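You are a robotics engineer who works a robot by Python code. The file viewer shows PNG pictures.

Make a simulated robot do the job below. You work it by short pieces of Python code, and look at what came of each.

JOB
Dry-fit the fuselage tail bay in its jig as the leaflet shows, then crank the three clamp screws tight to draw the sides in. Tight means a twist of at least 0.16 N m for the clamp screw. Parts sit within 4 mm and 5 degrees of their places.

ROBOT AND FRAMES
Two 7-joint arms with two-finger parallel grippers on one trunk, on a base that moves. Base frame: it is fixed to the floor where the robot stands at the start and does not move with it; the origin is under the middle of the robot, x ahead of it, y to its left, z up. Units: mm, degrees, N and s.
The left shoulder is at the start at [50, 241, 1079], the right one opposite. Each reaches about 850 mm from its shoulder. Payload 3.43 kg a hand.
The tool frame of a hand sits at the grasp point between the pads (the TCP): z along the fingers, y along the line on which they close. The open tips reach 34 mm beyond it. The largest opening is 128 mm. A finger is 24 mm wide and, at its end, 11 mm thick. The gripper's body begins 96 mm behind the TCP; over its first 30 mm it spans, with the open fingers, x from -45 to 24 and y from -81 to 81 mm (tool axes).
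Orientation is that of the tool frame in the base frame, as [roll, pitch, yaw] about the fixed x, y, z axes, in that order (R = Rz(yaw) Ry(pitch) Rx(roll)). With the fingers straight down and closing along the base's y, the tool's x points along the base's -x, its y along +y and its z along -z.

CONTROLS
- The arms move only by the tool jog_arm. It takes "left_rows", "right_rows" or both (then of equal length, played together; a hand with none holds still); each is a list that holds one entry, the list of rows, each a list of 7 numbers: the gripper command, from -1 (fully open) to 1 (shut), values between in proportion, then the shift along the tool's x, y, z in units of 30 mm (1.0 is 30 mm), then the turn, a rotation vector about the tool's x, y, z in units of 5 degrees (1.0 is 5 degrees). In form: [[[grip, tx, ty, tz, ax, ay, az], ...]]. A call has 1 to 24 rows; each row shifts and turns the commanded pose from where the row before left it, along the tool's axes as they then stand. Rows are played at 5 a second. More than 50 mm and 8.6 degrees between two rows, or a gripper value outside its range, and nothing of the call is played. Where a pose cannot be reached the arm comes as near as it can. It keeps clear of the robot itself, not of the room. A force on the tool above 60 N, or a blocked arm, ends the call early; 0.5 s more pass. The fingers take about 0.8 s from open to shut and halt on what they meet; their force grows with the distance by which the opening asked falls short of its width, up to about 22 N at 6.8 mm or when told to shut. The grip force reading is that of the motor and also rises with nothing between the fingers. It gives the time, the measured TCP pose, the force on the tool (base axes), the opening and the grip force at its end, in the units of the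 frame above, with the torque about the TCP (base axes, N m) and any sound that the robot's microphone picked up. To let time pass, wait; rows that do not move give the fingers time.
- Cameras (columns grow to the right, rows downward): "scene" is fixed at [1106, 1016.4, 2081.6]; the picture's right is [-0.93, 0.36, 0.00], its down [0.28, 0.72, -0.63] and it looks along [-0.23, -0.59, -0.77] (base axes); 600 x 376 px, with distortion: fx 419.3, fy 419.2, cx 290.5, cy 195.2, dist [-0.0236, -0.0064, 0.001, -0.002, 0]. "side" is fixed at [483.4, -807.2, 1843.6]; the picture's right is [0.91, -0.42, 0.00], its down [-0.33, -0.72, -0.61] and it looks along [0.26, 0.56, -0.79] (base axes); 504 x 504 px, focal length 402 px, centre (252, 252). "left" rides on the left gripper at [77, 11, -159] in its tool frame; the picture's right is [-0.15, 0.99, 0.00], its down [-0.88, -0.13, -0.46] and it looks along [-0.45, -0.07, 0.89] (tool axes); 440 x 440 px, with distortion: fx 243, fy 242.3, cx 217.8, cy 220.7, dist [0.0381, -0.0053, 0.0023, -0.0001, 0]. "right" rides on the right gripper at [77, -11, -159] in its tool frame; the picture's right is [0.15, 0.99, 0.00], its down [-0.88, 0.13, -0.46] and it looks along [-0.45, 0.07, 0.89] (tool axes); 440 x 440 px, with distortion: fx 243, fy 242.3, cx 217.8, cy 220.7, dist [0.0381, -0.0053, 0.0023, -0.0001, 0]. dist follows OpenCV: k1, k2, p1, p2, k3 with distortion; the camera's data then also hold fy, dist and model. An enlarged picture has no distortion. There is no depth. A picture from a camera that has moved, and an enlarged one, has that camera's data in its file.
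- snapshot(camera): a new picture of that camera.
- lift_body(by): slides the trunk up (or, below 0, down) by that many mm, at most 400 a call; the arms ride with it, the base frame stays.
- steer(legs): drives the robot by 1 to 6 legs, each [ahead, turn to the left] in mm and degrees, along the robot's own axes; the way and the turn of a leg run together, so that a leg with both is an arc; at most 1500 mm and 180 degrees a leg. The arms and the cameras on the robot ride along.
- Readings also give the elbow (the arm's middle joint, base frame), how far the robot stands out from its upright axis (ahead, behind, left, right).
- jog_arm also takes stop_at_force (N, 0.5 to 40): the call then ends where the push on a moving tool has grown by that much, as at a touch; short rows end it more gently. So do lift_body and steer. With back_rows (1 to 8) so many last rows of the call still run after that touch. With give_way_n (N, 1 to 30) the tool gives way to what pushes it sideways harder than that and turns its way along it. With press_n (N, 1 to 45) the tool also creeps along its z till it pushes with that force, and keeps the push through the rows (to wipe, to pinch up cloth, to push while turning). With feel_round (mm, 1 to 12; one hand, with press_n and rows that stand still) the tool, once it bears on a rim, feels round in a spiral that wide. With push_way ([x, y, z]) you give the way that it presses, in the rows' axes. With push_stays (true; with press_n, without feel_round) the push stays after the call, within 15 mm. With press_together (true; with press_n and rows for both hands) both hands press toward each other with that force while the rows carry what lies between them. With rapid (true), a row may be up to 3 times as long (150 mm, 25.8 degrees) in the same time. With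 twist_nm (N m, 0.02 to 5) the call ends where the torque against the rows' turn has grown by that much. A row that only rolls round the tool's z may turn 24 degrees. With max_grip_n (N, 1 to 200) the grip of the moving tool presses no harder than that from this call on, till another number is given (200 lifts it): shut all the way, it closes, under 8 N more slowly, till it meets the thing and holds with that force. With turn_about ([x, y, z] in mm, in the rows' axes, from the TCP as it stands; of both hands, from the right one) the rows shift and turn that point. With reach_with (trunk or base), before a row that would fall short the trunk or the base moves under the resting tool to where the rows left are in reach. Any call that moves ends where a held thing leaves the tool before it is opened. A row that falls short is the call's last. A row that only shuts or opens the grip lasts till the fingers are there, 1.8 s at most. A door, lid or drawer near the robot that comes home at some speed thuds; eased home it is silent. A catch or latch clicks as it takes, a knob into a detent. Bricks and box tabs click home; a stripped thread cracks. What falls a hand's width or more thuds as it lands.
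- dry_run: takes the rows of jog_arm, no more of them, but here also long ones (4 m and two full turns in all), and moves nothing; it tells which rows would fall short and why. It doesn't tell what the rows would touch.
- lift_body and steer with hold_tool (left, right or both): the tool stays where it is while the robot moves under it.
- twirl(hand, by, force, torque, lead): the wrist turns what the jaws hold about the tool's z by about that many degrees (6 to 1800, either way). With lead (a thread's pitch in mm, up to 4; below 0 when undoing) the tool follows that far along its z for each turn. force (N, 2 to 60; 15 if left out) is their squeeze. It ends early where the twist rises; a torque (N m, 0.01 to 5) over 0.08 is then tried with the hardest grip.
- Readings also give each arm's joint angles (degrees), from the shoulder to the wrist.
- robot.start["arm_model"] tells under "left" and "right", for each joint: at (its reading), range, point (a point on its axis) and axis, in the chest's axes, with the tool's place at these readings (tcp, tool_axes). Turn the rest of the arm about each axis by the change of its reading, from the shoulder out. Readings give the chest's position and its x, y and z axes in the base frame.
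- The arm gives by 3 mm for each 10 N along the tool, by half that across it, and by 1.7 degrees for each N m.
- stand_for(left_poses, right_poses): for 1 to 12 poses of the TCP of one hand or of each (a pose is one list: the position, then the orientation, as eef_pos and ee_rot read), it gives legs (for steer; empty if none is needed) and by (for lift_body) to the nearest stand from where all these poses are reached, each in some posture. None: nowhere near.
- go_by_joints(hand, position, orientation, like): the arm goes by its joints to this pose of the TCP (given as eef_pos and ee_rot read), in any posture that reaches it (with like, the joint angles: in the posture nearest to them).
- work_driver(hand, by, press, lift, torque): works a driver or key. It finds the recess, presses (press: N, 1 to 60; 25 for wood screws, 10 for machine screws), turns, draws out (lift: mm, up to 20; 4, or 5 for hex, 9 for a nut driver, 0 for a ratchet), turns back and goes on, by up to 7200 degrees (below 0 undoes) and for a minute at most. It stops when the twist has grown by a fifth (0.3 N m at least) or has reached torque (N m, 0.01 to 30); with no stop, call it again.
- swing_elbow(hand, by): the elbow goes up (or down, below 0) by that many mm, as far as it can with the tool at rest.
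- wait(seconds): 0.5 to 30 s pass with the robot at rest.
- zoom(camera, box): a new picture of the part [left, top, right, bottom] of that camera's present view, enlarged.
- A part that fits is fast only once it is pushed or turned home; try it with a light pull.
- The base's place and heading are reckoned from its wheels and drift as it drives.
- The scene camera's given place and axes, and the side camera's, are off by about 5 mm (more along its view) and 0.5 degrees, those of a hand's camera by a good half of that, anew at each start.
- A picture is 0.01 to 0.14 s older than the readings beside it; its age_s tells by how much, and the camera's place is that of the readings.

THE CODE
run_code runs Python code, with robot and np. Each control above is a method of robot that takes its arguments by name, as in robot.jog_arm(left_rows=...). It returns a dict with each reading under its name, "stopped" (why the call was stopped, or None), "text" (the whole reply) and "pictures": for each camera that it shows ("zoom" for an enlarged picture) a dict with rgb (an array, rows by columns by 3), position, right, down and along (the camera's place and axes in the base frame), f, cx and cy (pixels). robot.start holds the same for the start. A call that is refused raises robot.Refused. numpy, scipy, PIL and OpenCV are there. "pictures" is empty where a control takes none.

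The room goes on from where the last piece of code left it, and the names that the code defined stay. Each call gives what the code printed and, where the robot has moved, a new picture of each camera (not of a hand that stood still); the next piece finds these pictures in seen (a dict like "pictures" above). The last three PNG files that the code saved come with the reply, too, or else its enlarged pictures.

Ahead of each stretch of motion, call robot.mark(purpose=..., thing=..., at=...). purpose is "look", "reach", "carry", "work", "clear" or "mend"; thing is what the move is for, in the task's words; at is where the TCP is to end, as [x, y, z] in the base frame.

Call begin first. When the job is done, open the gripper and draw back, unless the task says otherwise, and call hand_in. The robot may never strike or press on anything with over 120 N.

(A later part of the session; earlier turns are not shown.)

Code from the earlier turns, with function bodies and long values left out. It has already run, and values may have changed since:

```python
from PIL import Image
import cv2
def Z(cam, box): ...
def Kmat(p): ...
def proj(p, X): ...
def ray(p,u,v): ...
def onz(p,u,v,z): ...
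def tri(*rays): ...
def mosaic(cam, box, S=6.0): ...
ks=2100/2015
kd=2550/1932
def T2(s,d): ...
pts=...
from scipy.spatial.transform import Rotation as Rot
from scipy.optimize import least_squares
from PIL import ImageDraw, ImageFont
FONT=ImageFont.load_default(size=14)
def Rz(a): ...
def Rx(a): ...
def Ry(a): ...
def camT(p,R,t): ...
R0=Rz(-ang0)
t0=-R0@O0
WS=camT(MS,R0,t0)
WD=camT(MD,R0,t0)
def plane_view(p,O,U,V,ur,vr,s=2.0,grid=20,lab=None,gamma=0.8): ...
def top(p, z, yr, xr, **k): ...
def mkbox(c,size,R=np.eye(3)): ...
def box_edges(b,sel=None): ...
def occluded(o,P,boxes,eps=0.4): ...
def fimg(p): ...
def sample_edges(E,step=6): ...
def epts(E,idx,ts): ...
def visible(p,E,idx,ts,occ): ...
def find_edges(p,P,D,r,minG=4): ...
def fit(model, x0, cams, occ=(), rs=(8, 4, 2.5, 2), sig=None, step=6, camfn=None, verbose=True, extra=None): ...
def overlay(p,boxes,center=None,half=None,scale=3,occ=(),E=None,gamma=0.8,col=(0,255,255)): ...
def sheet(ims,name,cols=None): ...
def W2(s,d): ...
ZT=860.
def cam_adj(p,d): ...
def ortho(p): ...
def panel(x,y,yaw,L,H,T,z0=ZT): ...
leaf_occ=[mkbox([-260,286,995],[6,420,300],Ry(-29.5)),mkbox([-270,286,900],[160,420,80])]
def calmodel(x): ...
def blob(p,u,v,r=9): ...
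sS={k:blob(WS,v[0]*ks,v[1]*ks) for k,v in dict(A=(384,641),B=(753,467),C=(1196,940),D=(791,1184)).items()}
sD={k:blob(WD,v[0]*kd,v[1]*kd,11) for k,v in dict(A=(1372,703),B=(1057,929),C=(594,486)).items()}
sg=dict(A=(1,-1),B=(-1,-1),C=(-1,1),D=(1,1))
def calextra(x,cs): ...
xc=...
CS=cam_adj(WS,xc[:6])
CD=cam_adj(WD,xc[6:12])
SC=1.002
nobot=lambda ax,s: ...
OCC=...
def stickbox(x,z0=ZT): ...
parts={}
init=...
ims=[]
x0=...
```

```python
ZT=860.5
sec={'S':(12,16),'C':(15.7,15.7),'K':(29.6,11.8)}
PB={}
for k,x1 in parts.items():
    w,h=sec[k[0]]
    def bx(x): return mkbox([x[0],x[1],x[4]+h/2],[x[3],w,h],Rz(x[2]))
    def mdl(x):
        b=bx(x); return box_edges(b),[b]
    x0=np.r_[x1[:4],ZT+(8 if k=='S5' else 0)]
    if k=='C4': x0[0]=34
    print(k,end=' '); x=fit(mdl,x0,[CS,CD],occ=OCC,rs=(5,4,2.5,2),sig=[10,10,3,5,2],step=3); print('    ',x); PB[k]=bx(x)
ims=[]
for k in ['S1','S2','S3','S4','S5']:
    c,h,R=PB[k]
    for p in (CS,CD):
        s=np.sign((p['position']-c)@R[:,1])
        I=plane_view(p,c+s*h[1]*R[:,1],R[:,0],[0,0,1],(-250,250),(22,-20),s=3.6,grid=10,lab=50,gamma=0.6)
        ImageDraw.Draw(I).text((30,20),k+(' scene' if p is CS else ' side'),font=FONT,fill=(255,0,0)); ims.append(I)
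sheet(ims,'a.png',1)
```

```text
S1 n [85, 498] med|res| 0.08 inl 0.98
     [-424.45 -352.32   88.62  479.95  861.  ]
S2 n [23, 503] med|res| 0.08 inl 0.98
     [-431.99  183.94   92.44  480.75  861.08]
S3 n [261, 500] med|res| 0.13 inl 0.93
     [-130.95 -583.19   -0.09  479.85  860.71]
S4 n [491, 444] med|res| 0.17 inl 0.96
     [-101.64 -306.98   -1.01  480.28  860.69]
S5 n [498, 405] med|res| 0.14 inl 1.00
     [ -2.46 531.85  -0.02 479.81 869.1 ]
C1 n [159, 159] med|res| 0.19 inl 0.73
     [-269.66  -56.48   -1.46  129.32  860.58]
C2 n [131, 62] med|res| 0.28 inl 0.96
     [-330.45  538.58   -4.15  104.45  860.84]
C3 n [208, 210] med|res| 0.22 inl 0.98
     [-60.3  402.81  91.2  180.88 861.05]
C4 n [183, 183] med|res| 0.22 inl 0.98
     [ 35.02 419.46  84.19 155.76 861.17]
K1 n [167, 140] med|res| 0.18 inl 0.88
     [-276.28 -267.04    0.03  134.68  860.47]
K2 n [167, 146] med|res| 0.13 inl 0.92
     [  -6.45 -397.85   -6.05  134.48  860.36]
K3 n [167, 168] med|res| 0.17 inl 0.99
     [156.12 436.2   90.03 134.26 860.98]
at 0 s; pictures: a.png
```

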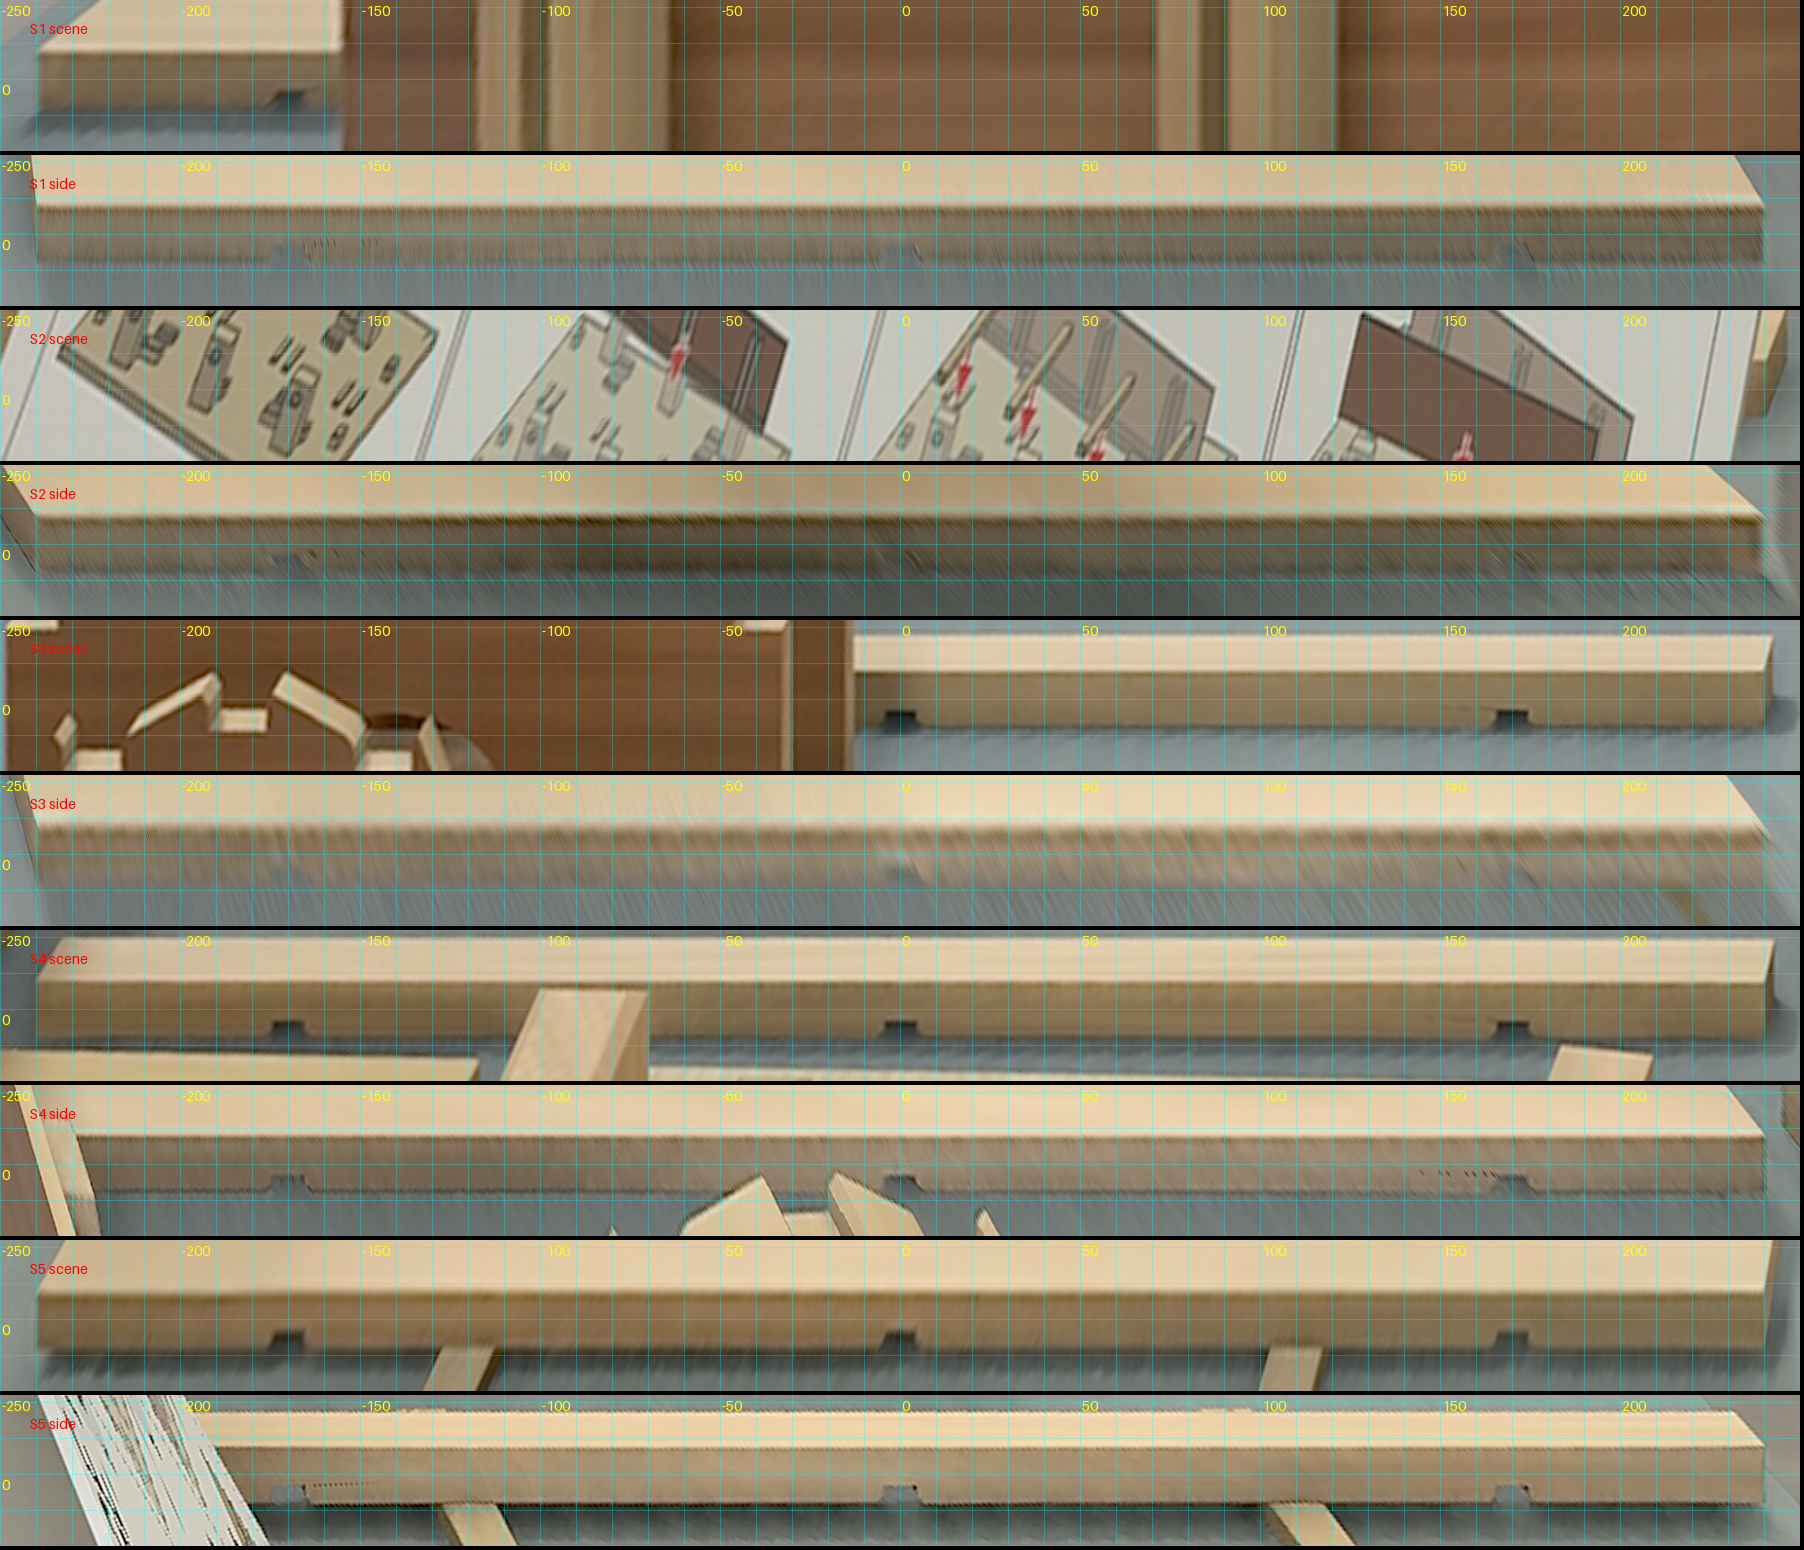

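```python
ims=[]
for y in (-380,-460,-540):
    ims.append(plane_view(CD,[0,y-3,ZT],[1,0,0],[0,0,1],(-330,-90),(200,-10),s=2.5,grid=10,lab=50,gamma=0.6))
for y in (-380,-460,-540):
    ims.append(plane_view(CS,[0,y+3,ZT],[1,0,0],[0,0,1],(-330,-90),(200,-10),s=2.5,grid=10,lab=50,gamma=0.6))
sheet(ims,'a.png',3)
ims=[plane_view(CS,[-381+2,-196.2,ZT],[0,1,0],[0,0,1],(-260,260),(165,-20),s=3,grid=10,lab=50,gamma=0.6),
plane_view(CD,np.array([-147.2,601.3,ZT])+Rz(89.76)@[-2,0,0],Rz(89.76)@[0,-1,0],[0,0,1],(-260,260),(165,-20),s=3,grid=10,lab=50,gamma=0.6)]
sheet(ims,'b.png',1)
```

```text
at 0 s; pictures: a.png, b.png
```

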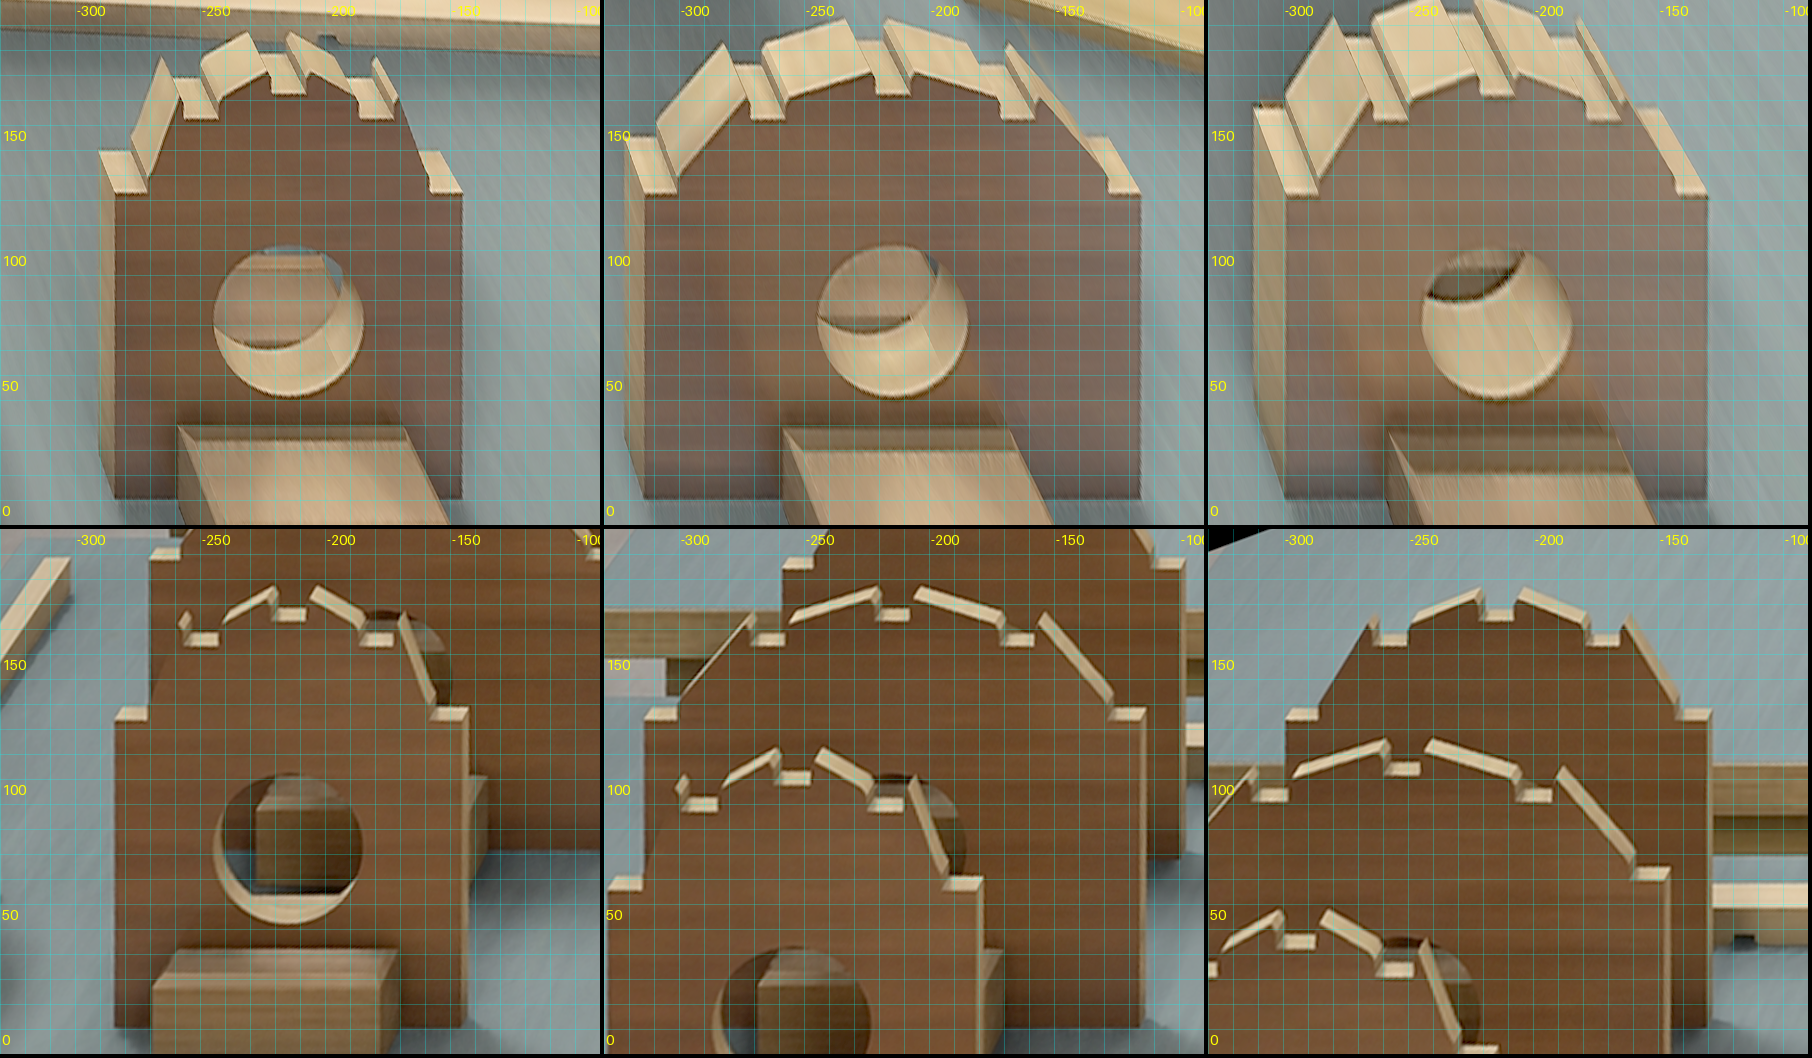

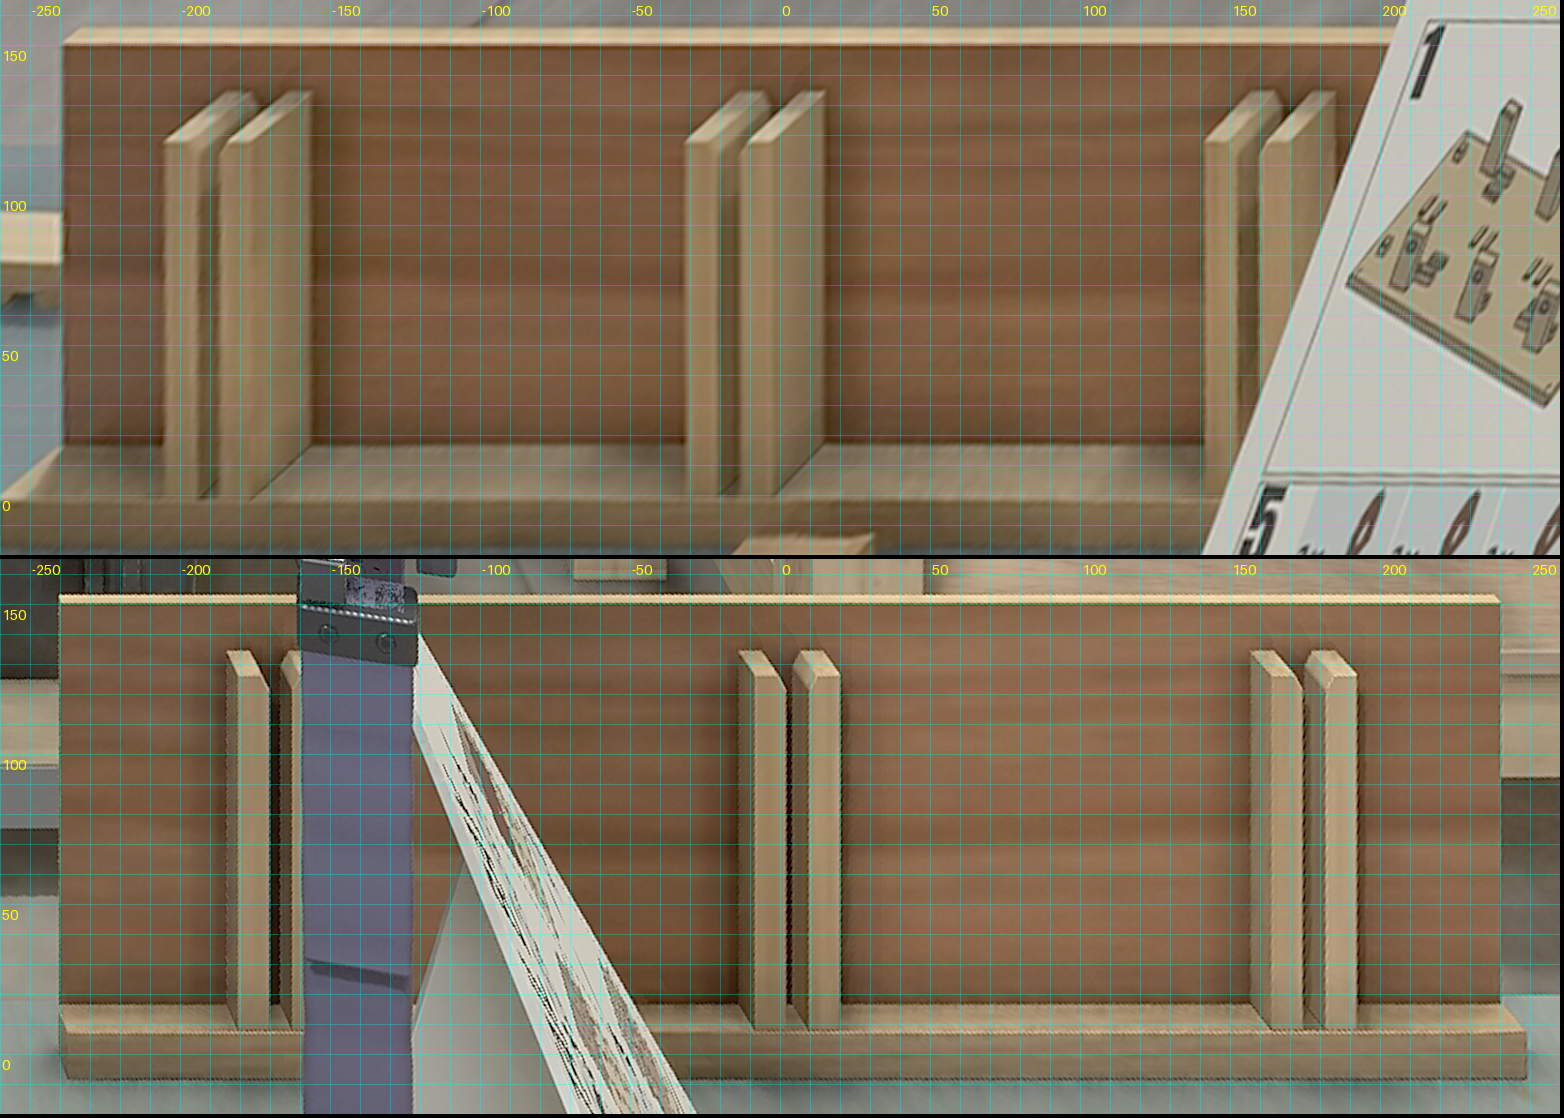

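```python
PA=(np.array([-381,-196.2,ZT]),Rz(0)); PBs=(np.array([-147.2,601.3,ZT]),Rz(89.76+180))
# local: +x = inner side, y along
ims=[]
for (c,R),cams in ((PA,(CS,CD)),(PBs,(CD,CS))):
    for p in cams:
        for yy in (-170.7,0,170.7):
            ims.append(plane_view(p,c+[0,0,134.3],R[:,1],R[:,0],(yy-30,yy+30),(-8,28),s=9,grid=5,lab=10,gamma=0.7))
sheet(ims,'a.png',3)
```

```text
at 0 s; pictures: a.png
```

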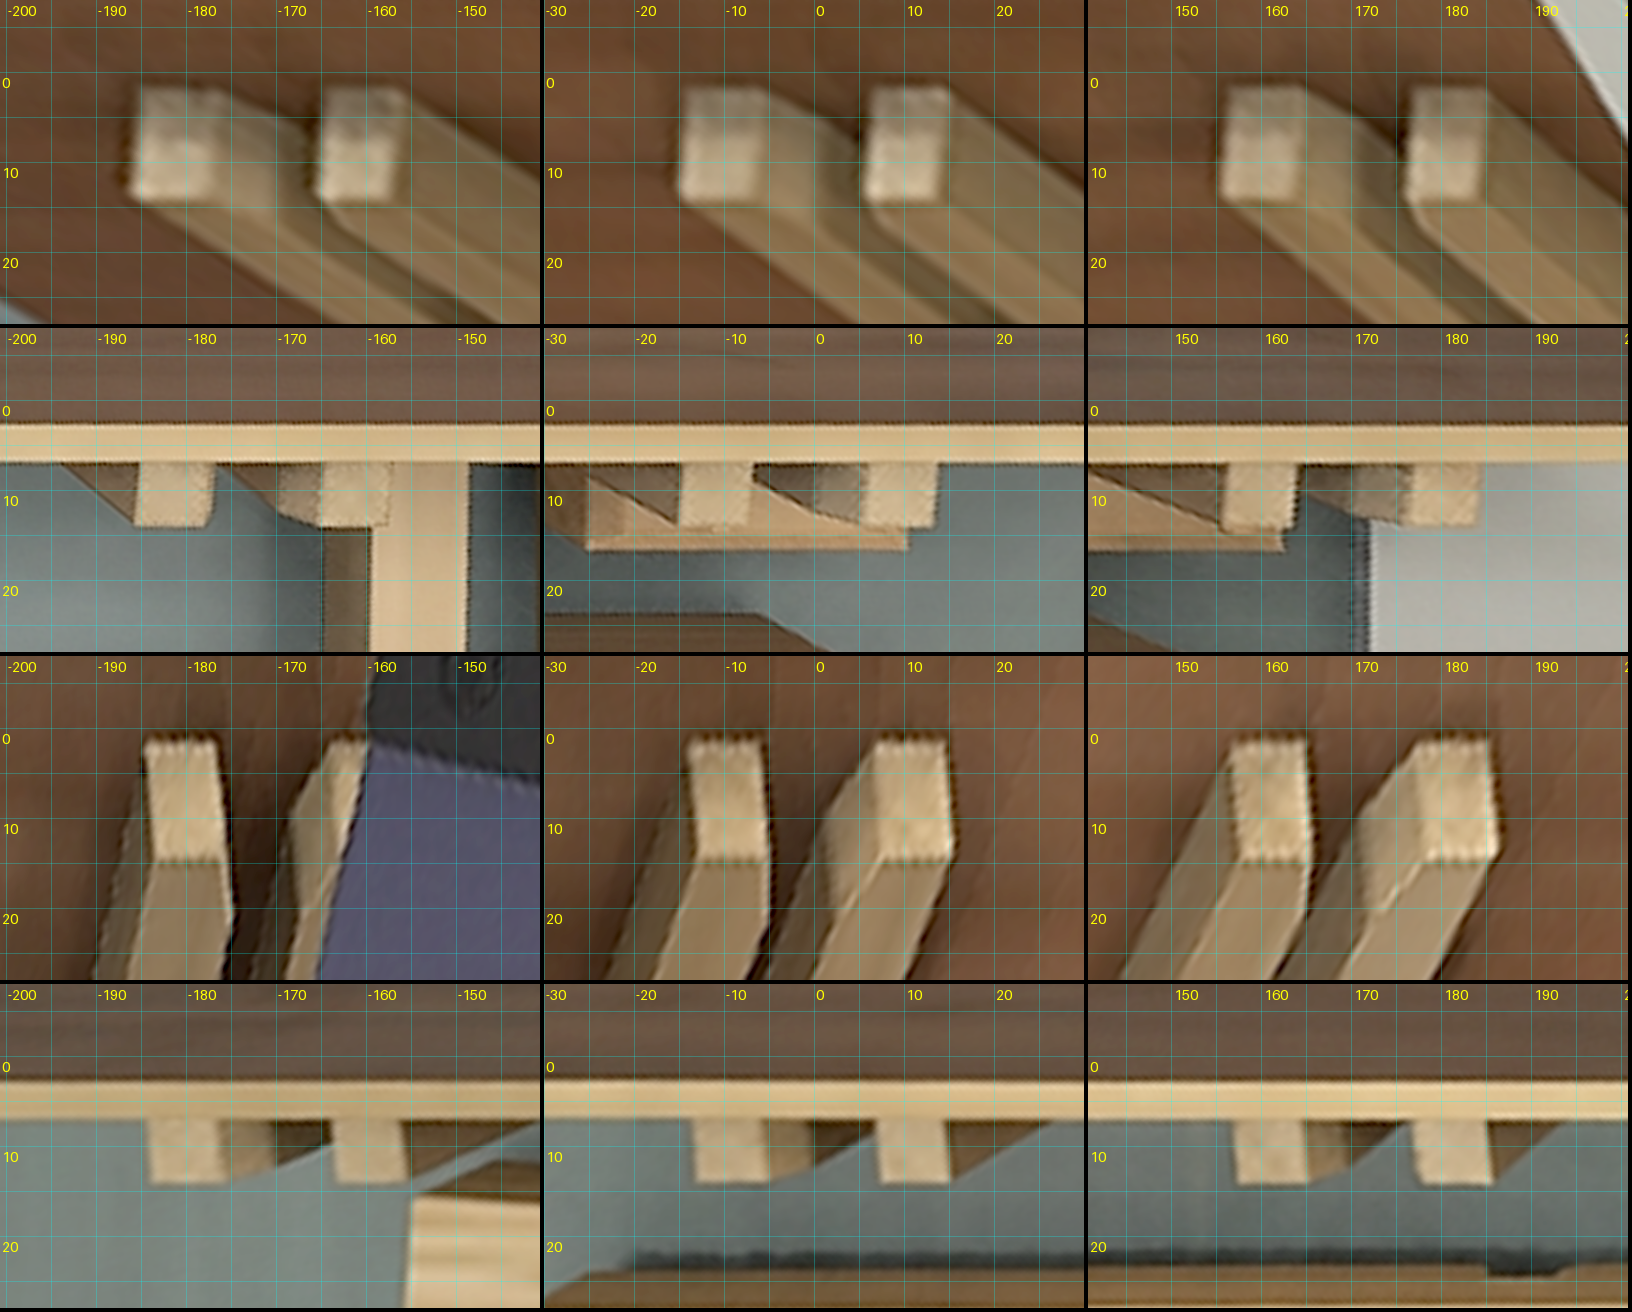

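```python
ZJ=878.5
top(CS,ZJ,(-270,270),(-150,150),s=3.4,grid=10,lab=50).save('a.png')
top(CD,ZJ,(-270,270),(-150,150),s=3.4,grid=10,lab=50).save('b.png')
```

```text
at 0 s; pictures: a.png, b.png
```

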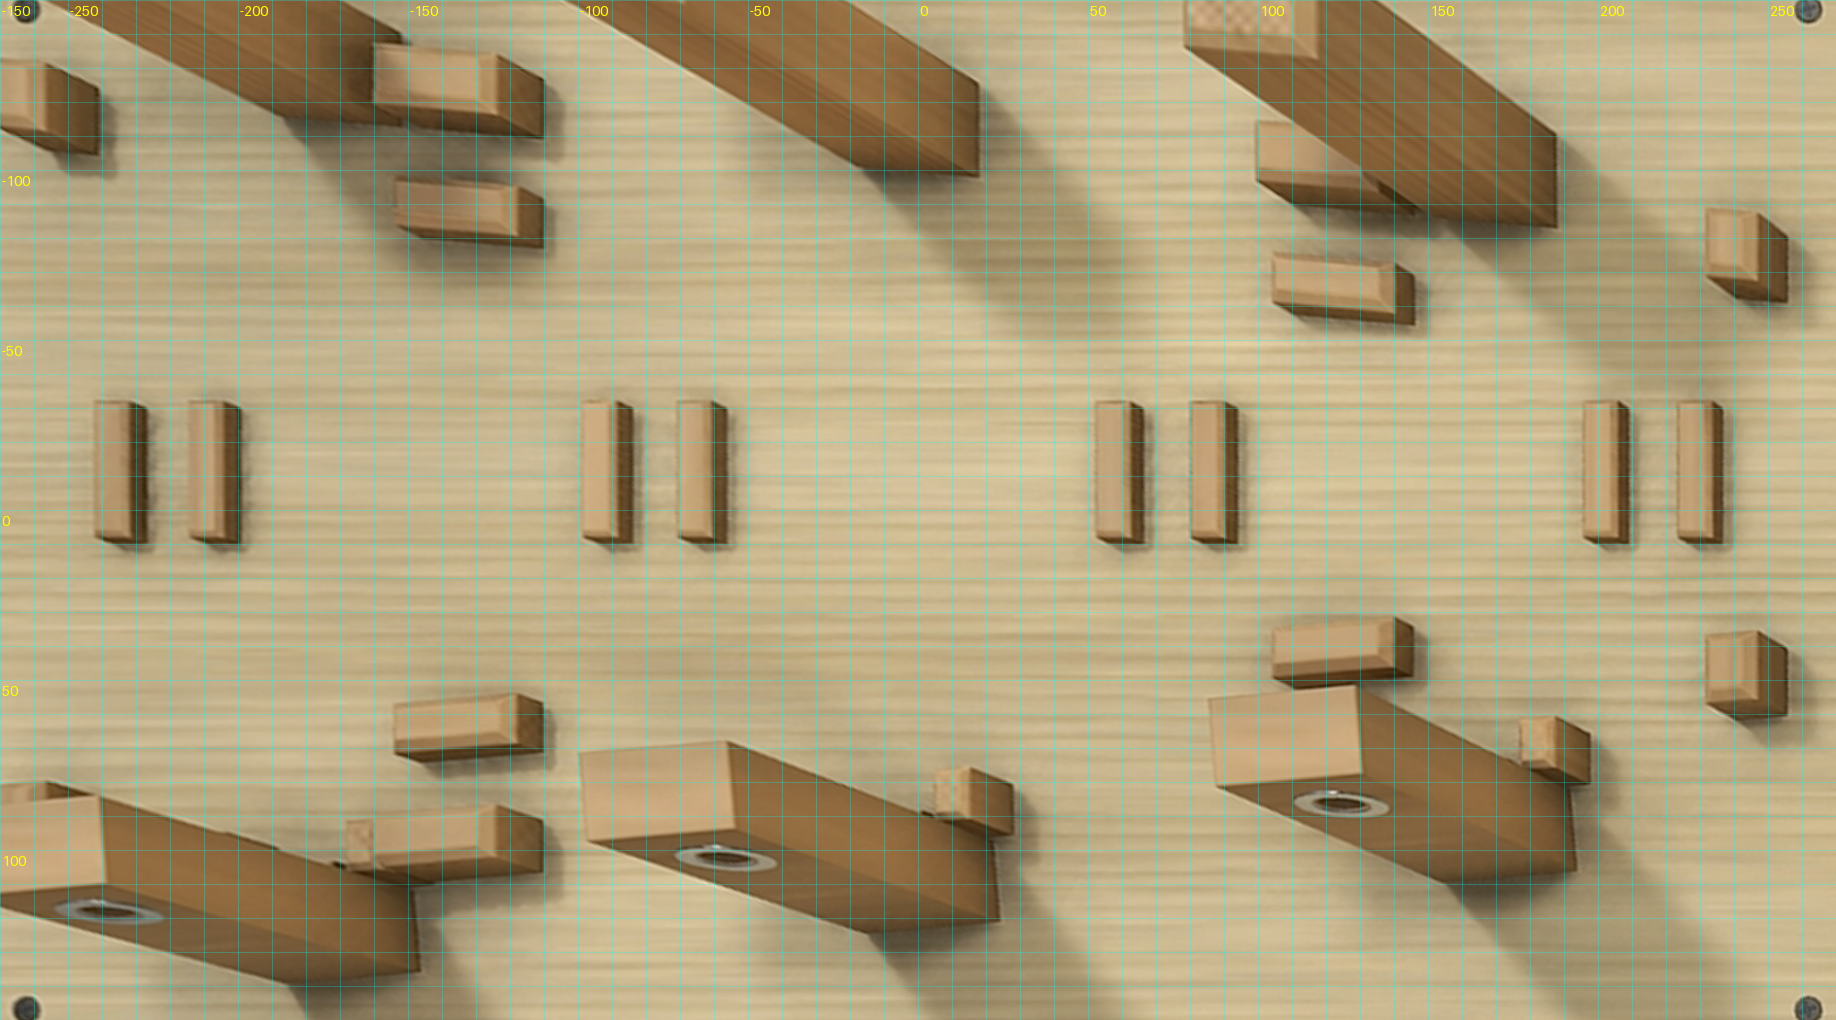

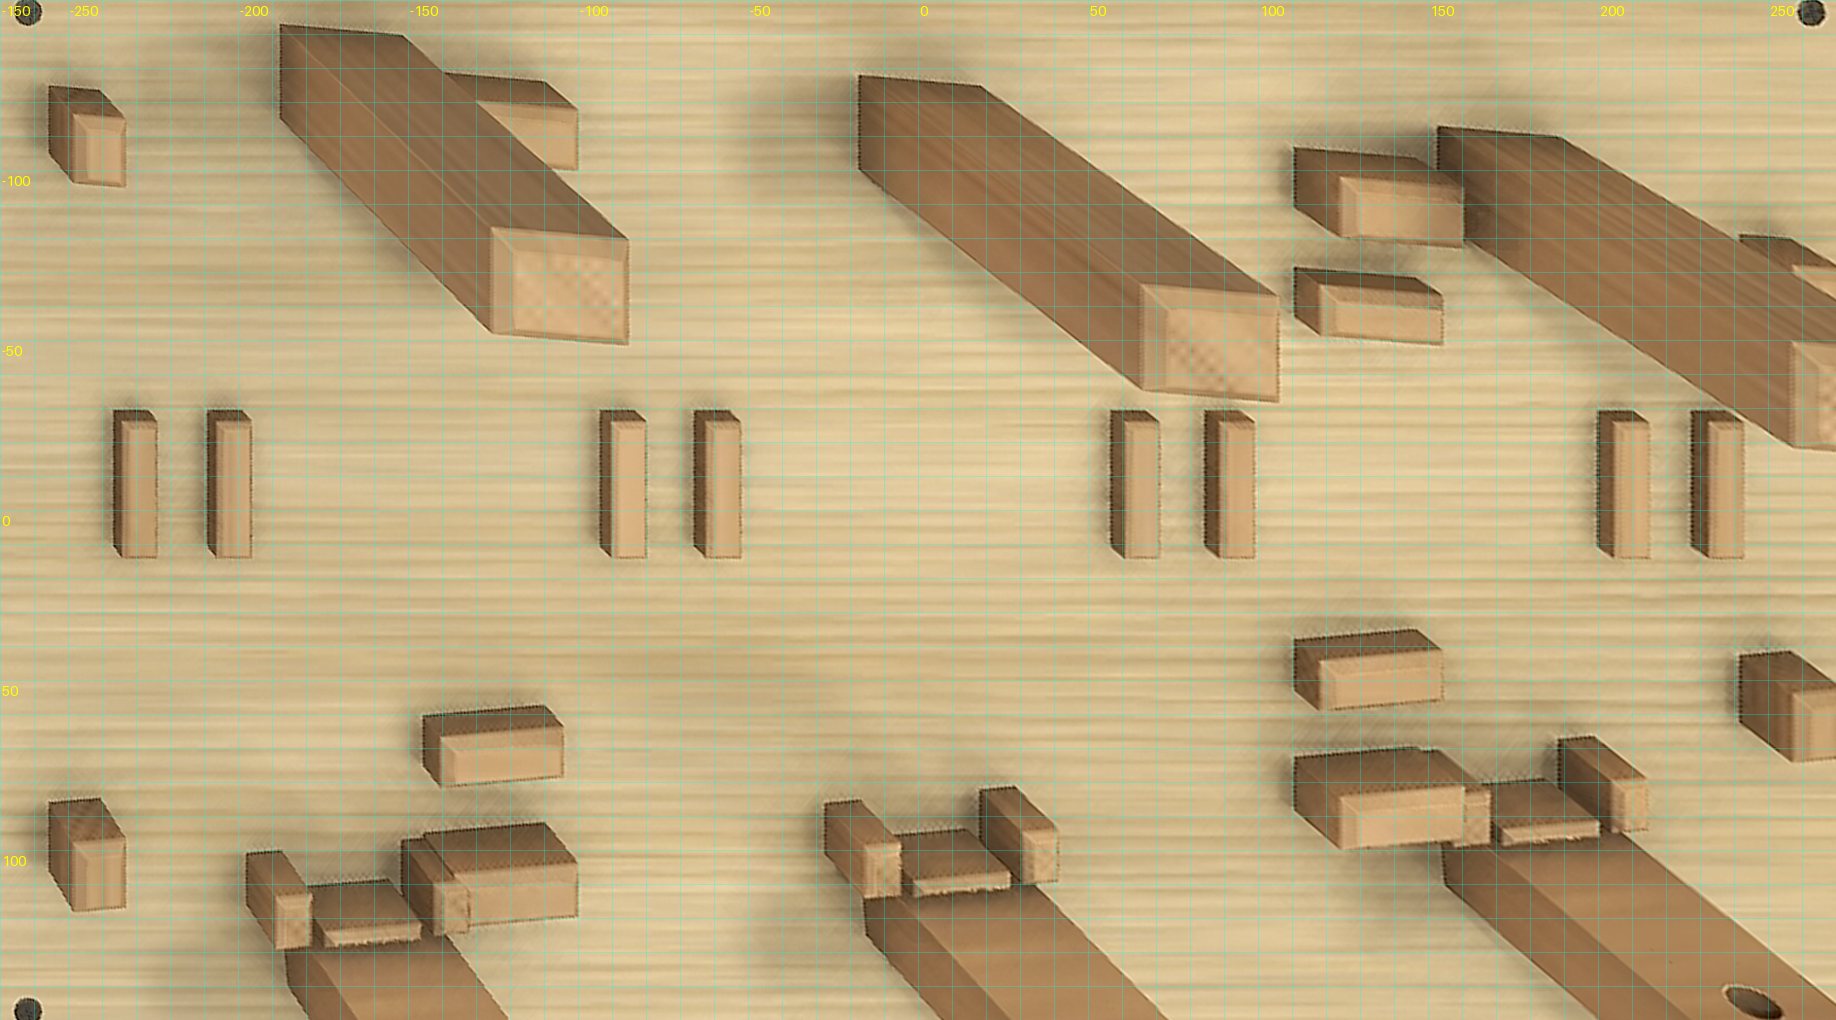

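```python
a=Z('side',[0,130,150,330]); b=Z('side',[0,300,150,500]); c=Z('scene',[370,60,530,280])
print(a['rgb'].shape,b['rgb'].shape,c['rgb'].shape)
RD=mosaic('side',[0,20,130,504],S=3.0); RS=mosaic('scene',[320,0,540,300],S=4.0)
Image.fromarray((255*(RD['rgb']/255.)**0.7).astype(np.uint8)).save('a.png'); Image.fromarray((255*(RS['rgb']/255.)**0.7).astype(np.uint8)).save('b.png')
```

```text
(504, 504, 3) (504, 504, 3) (377, 600, 3)
at 0 s; pictures: a.png, b.png
```

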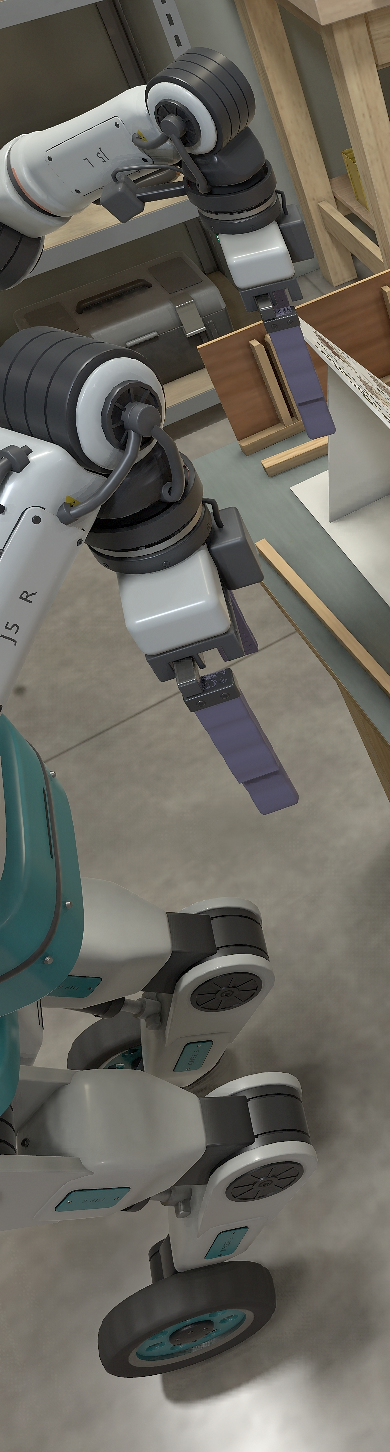

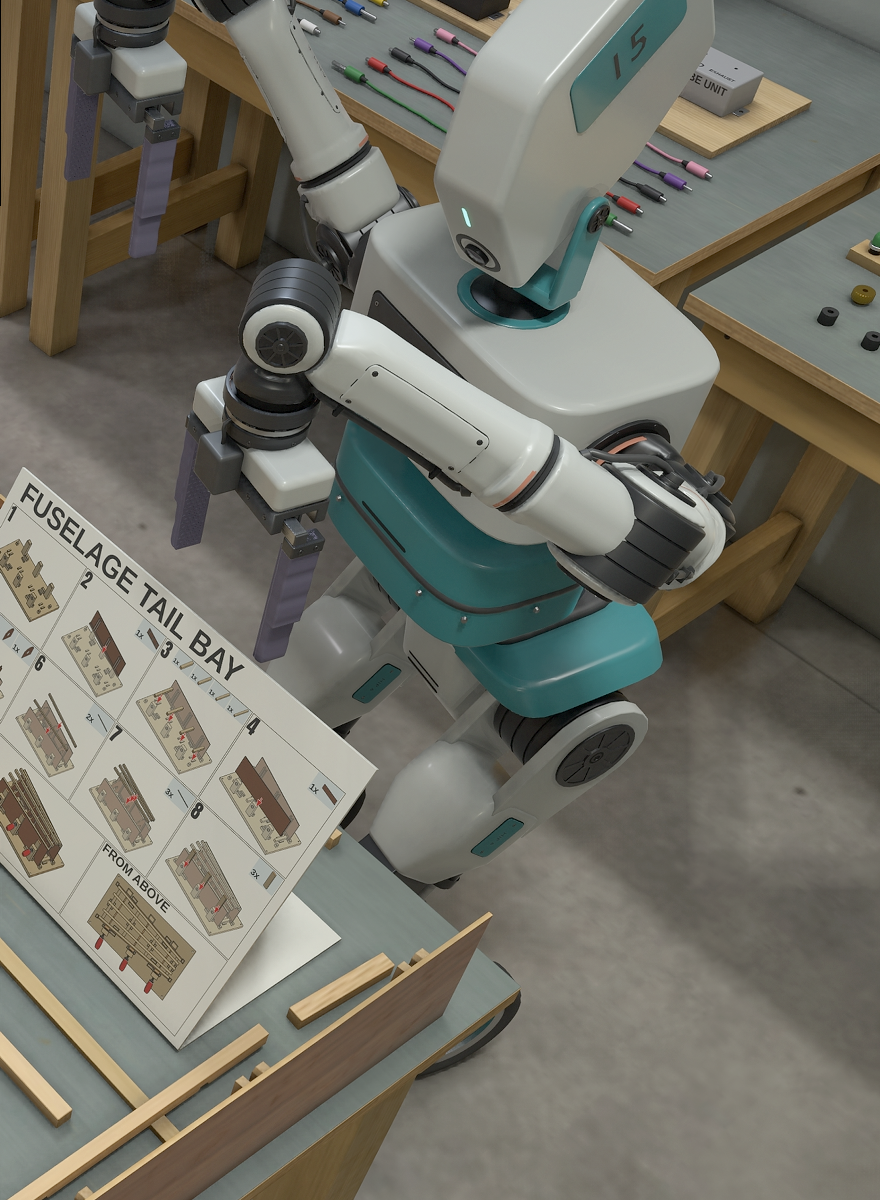

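```python
np.set_printoptions(precision=1)
print('rivet R',tri(ray(RS,339,497),ray(RD,68,905)))
print('rivet L',tri(ray(RS,419,594),ray(RD,52,774)))
def ony(p,u,v,y):
    o,d=ray(p,u,v); return o+d*(y-o[1])/d[1]
def onx(p,u,v,x):
    o,d=ray(p,u,v); return o+d*(x-o[0])/d[0]
for y in (-200,-230,-260): print(y,'hubR',ony(RD,187,1335,y),'kneeR',ony(RD,265,1182,y),'knee front',ony(RD,318,1150,y+20), 'hipL',ony(RS,595,757,-y))
print('wheel contact',onz(RD,200,1378,20))
print('belly front', [onx(RD,84,930,x) for x in (130,150,170)], [ony(RD,84,930,y) for y in (-100,-80)])
# table legs (W frame)
for n,(u,v) in dict(NRleg=(1045,1897),NRleg_l=(993,1835),FRleg=(1440,1507),FRleg_l=(1418,1493),NLleg=(388,1013),NLleg2=(428,992)).items(): print(n,onz(CD,u*kd,v*kd,0))
for n,(u,v) in dict(FRleg=(417,1085),FRleg2=(458,1067),nbleg=(348,980),NL=(1563,1702),NL2=(1622,1662),NL3=(1533,1672)).items(): print(n,onz(CS,u*ks,v*ks,0))
S0=camT(robot.start['pictures']['scene'],R0,t0); D0=camT(robot.start['pictures']['side'],R0,t0)
for n,(u,v) in dict(bench_leg_r=(610,138),bench_leg_l=(262,232),wallcorner=(697,28),wall2=(1008,170),pole=(975,197),leg=(990,380),shelf=(120,315)).items(): print(n,onz(D0,u/2,v/2,0))
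for n,(u,v) in dict(nb1=(218,246),nb2=(494,139),nb3=(70,20),back1=(981,152),back2=(1200,268),back3=(1116,57),back4=(966,145),back5=(720,18)).items(): print(n,onz(S0,u/2,v/2,860))
for n,(u,v) in dict(backleg=(668,176),backleg2=(640,155),backleg3=(985,320)).items(): print(n,onz(S0,u/2,v/2,0))
```

```text
rivet R (array([146. , -84.9, 880.6]), [np.float64(2.7250728303129454), np.float64(2.7250728303130214)])
rivet L (array([146.1,  71.7, 878.7]), [np.float64(2.813500107540884), np.float64(2.8135001075408463)])
-200 hubR [ -74.8 -200.    44.4] kneeR [ 145.3 -200.   412. ] knee front [ 204.  -180.   389.6] hipL [-51.7 200.  675.1]
-230 hubR [ -47.2 -230.   133.3] kneeR [ 162.  -230.   482.8] knee front [ 217.3 -210.   459.1] hipL [ -9.2 230.  726.8]
-260 hubR [ -19.6 -260.   222.2] kneeR [ 178.7 -260.   553.5] knee front [ 230.7 -240.   528.7] hipL [ 33.4 260.  778.5]
wheel contact [ -74.9 -251.9   20. ]
belly front [array([130. , -66.1, 812.4]), array([ 150. , -108. ,  870.7]), array([ 170. , -150. ,  929.1])] [array([ 146.2, -100. ,  859.6]), array([136.6, -80. , 831.8])]
NRleg [-393.4 -603.2    0. ]
NRleg_l [-397.3 -539.3    0. ]
FRleg [ 124.2 -605.1    0. ]
FRleg_l [ 117.9 -582.7    0. ]
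NLleg [-389.9  538.     0. ]
NLleg2 [-339.2  533.3    0. ]
FRleg [ 183.5 -538.4    0. ]
FRleg2 [ 139.8 -533.5    0. ]
nbleg [ 183.4 -699.     0. ]
NL [-329.5  603.3    0. ]
NL2 [-394.6  608.2    0. ]
NL3 [-326.3  569.2    0. ]
bench_leg_r [1979.8 1729.8    0. ]
bench_leg_l [ 411.  2079.6    0. ]
wallcorner [3155.5 2269.5    0. ]
wall2 [3111.2  447.     0. ]
pole [2810.6  423.7    0. ]
leg [1852.3 -199.3    0. ]
shelf [-229.8 1949.4   -0. ]
nb1 [ 251.8 -683.3  860. ]
nb2 [-453.6 -667.8  860. ]
nb3 [  245.1 -1951.9   860. ]
back1 [-1408.5    80.    860. ]
back2 [-1454.    630.1   860. ]
back3 [-2125.1    16.4   860. ]
back4 [-1402.     39.4   860. ]
back5 [-1332.8  -802.8   860. ]
backleg [-1512.  -1156.2     0. ]
backleg2 [-1509.1 -1335.2     0. ]
backleg3 [-1888.2   114.8     0. ]
at 0 s; pictures: none, as the robot has not moved
```

```python
def pose_of(r,h):
    T=np.eye(4); T[:3,:3]=Rot.from_euler('xyz',r[h+'_ee_rot'],degrees=True).as_matrix(); T[:3,3]=r[h+'_eef_pos']; return T
def mkT(R,t):
    T=np.eye(4); T[:3,:3]=R; T[:3,3]=t; return T
inv=np.linalg.inv
CAL={'scene':{k:CS[k] for k in ('position','right','down','along')},'side':{k:CD[k] for k in ('position','right','down','along')}}
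def look(cam,P,margin=6,maxtiles=6):
    base=dict(robot.start['pictures'][cam]); base.update(CAL[cam]); base.pop('dist',None)
    px=proj(base,np.array(P,float).reshape(-1,3)); Hb,Wb=base['rgb'].shape[:2]
    lo=np.maximum(px.min(0)-margin,0); hi=np.minimum(px.max(0)+margin,[Wb,Hb])
    for S in (6,5,4,3,2.4,2,1.5):
        tw,th=Wb/S,Hb/S
        nx=int(np.ceil(max((hi[0]-lo[0]-4)/(tw-4),1))); ny=int(np.ceil(max((hi[1]-lo[1]-4)/(th-4),1)))
        if nx*ny<=maxtiles: break
    c=(lo+hi)/2; ext=np.array([nx*(tw-4)+4,ny*(th-4)+4]); lo=np.clip(c-ext/2,0,np.maximum(np.array([Wb,Hb])-ext,0))
    f=base['f']*S; W,H=(ext*S).astype(int); cx=(base['cx']-lo[0])*S; cy=(base['cy']-lo[1])*S
    acc=np.zeros((H,W,3),np.float32); wt=np.zeros((H,W),np.float32)
    for j in range(ny):
        for i in range(nx):
            x=min(lo[0]+i*(tw-4),Wb-tw); y=min(lo[1]+j*(th-4),Hb-th)
            p=Z(cam,[int(x),int(y),int(np.ceil(x+tw)) if x+tw<Wb-1 else Wb,int(np.ceil(y+th)) if y+th<Hb-1 else Hb])
            s=f/p['f']; M=np.array([[s,0,cx-s*p['cx']],[0,s,cy-s*p['cy']]]); h,w=p['rgb'].shape[:2]
            ww=np.minimum(np.minimum.outer(np.minimum(np.arange(h)+1,h-np.arange(h)),np.minimum(np.arange(w)+1,w-np.arange(w))),15).astype(np.float32)
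            w2=cv2.warpAffine(ww,M,(W,H))
            acc+=cv2.warpAffine(p['rgb'].astype(np.float32),M,(W,H),flags=cv2.INTER_CUBIC,borderMode=cv2.BORDER_REPLICATE)*w2[...,None]; wt+=w2
    out=dict(rgb=np.clip(acc/np.maximum(wt,1e-6)[...,None],0,255).astype(np.uint8),f=f,cx=cx,cy=cy); out.update(CAL[cam]); return out
TWB=mkT(R0,t0)   # base -> table frame (first guess)
last=robot.start
def tp(T,P): return np.array(P,float)@T[:3,:3].T+T[:3,3]
def fingerboxes(T,w): return [mkbox(tp(T,[0,s*(w/2+5.5),-16]),[24,11,100],T[:3,:3]) for s in (-1,1)]
V0={}; ims=[]
for h in ('left','right'):
    T=TWB@pose_of(last,h)
    P=tp(T,[[x,y,z] for x in (-45,30) for y in (-85,85) for z in (-130,36)])
    for cam in ('scene','side'):
        p=look(cam,P); V0[h,cam]=p
        ims.append(overlay(p,fingerboxes(T,last[h+'_width']),scale=2 if (h,cam)!=('right','side') else 1.2,gamma=0.6))
sheet(ims,'a.png',4)
ims=[]
for h in ('left','right'):
    p=Z(h,[0,100,440,440]); V0[h,h]=p; print(p['rgb'].shape,p['f'],p['cx'],p['cy'],p['position'])
    ims.append(overlay(p,fingerboxes(pose_of(last,h),last[h+'_width']),scale=2,gamma=0.6))
sheet(ims,'b.png',2)
```

```text
(440, 440, 3) 249.8 217.7 215.5 [ 405.   227.  1315.9]
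(440, 440, 3) 249.8 217.7 215.5 [ 301.  -235.  1382.2]
at 0 s; pictures: a.png, b.png
```

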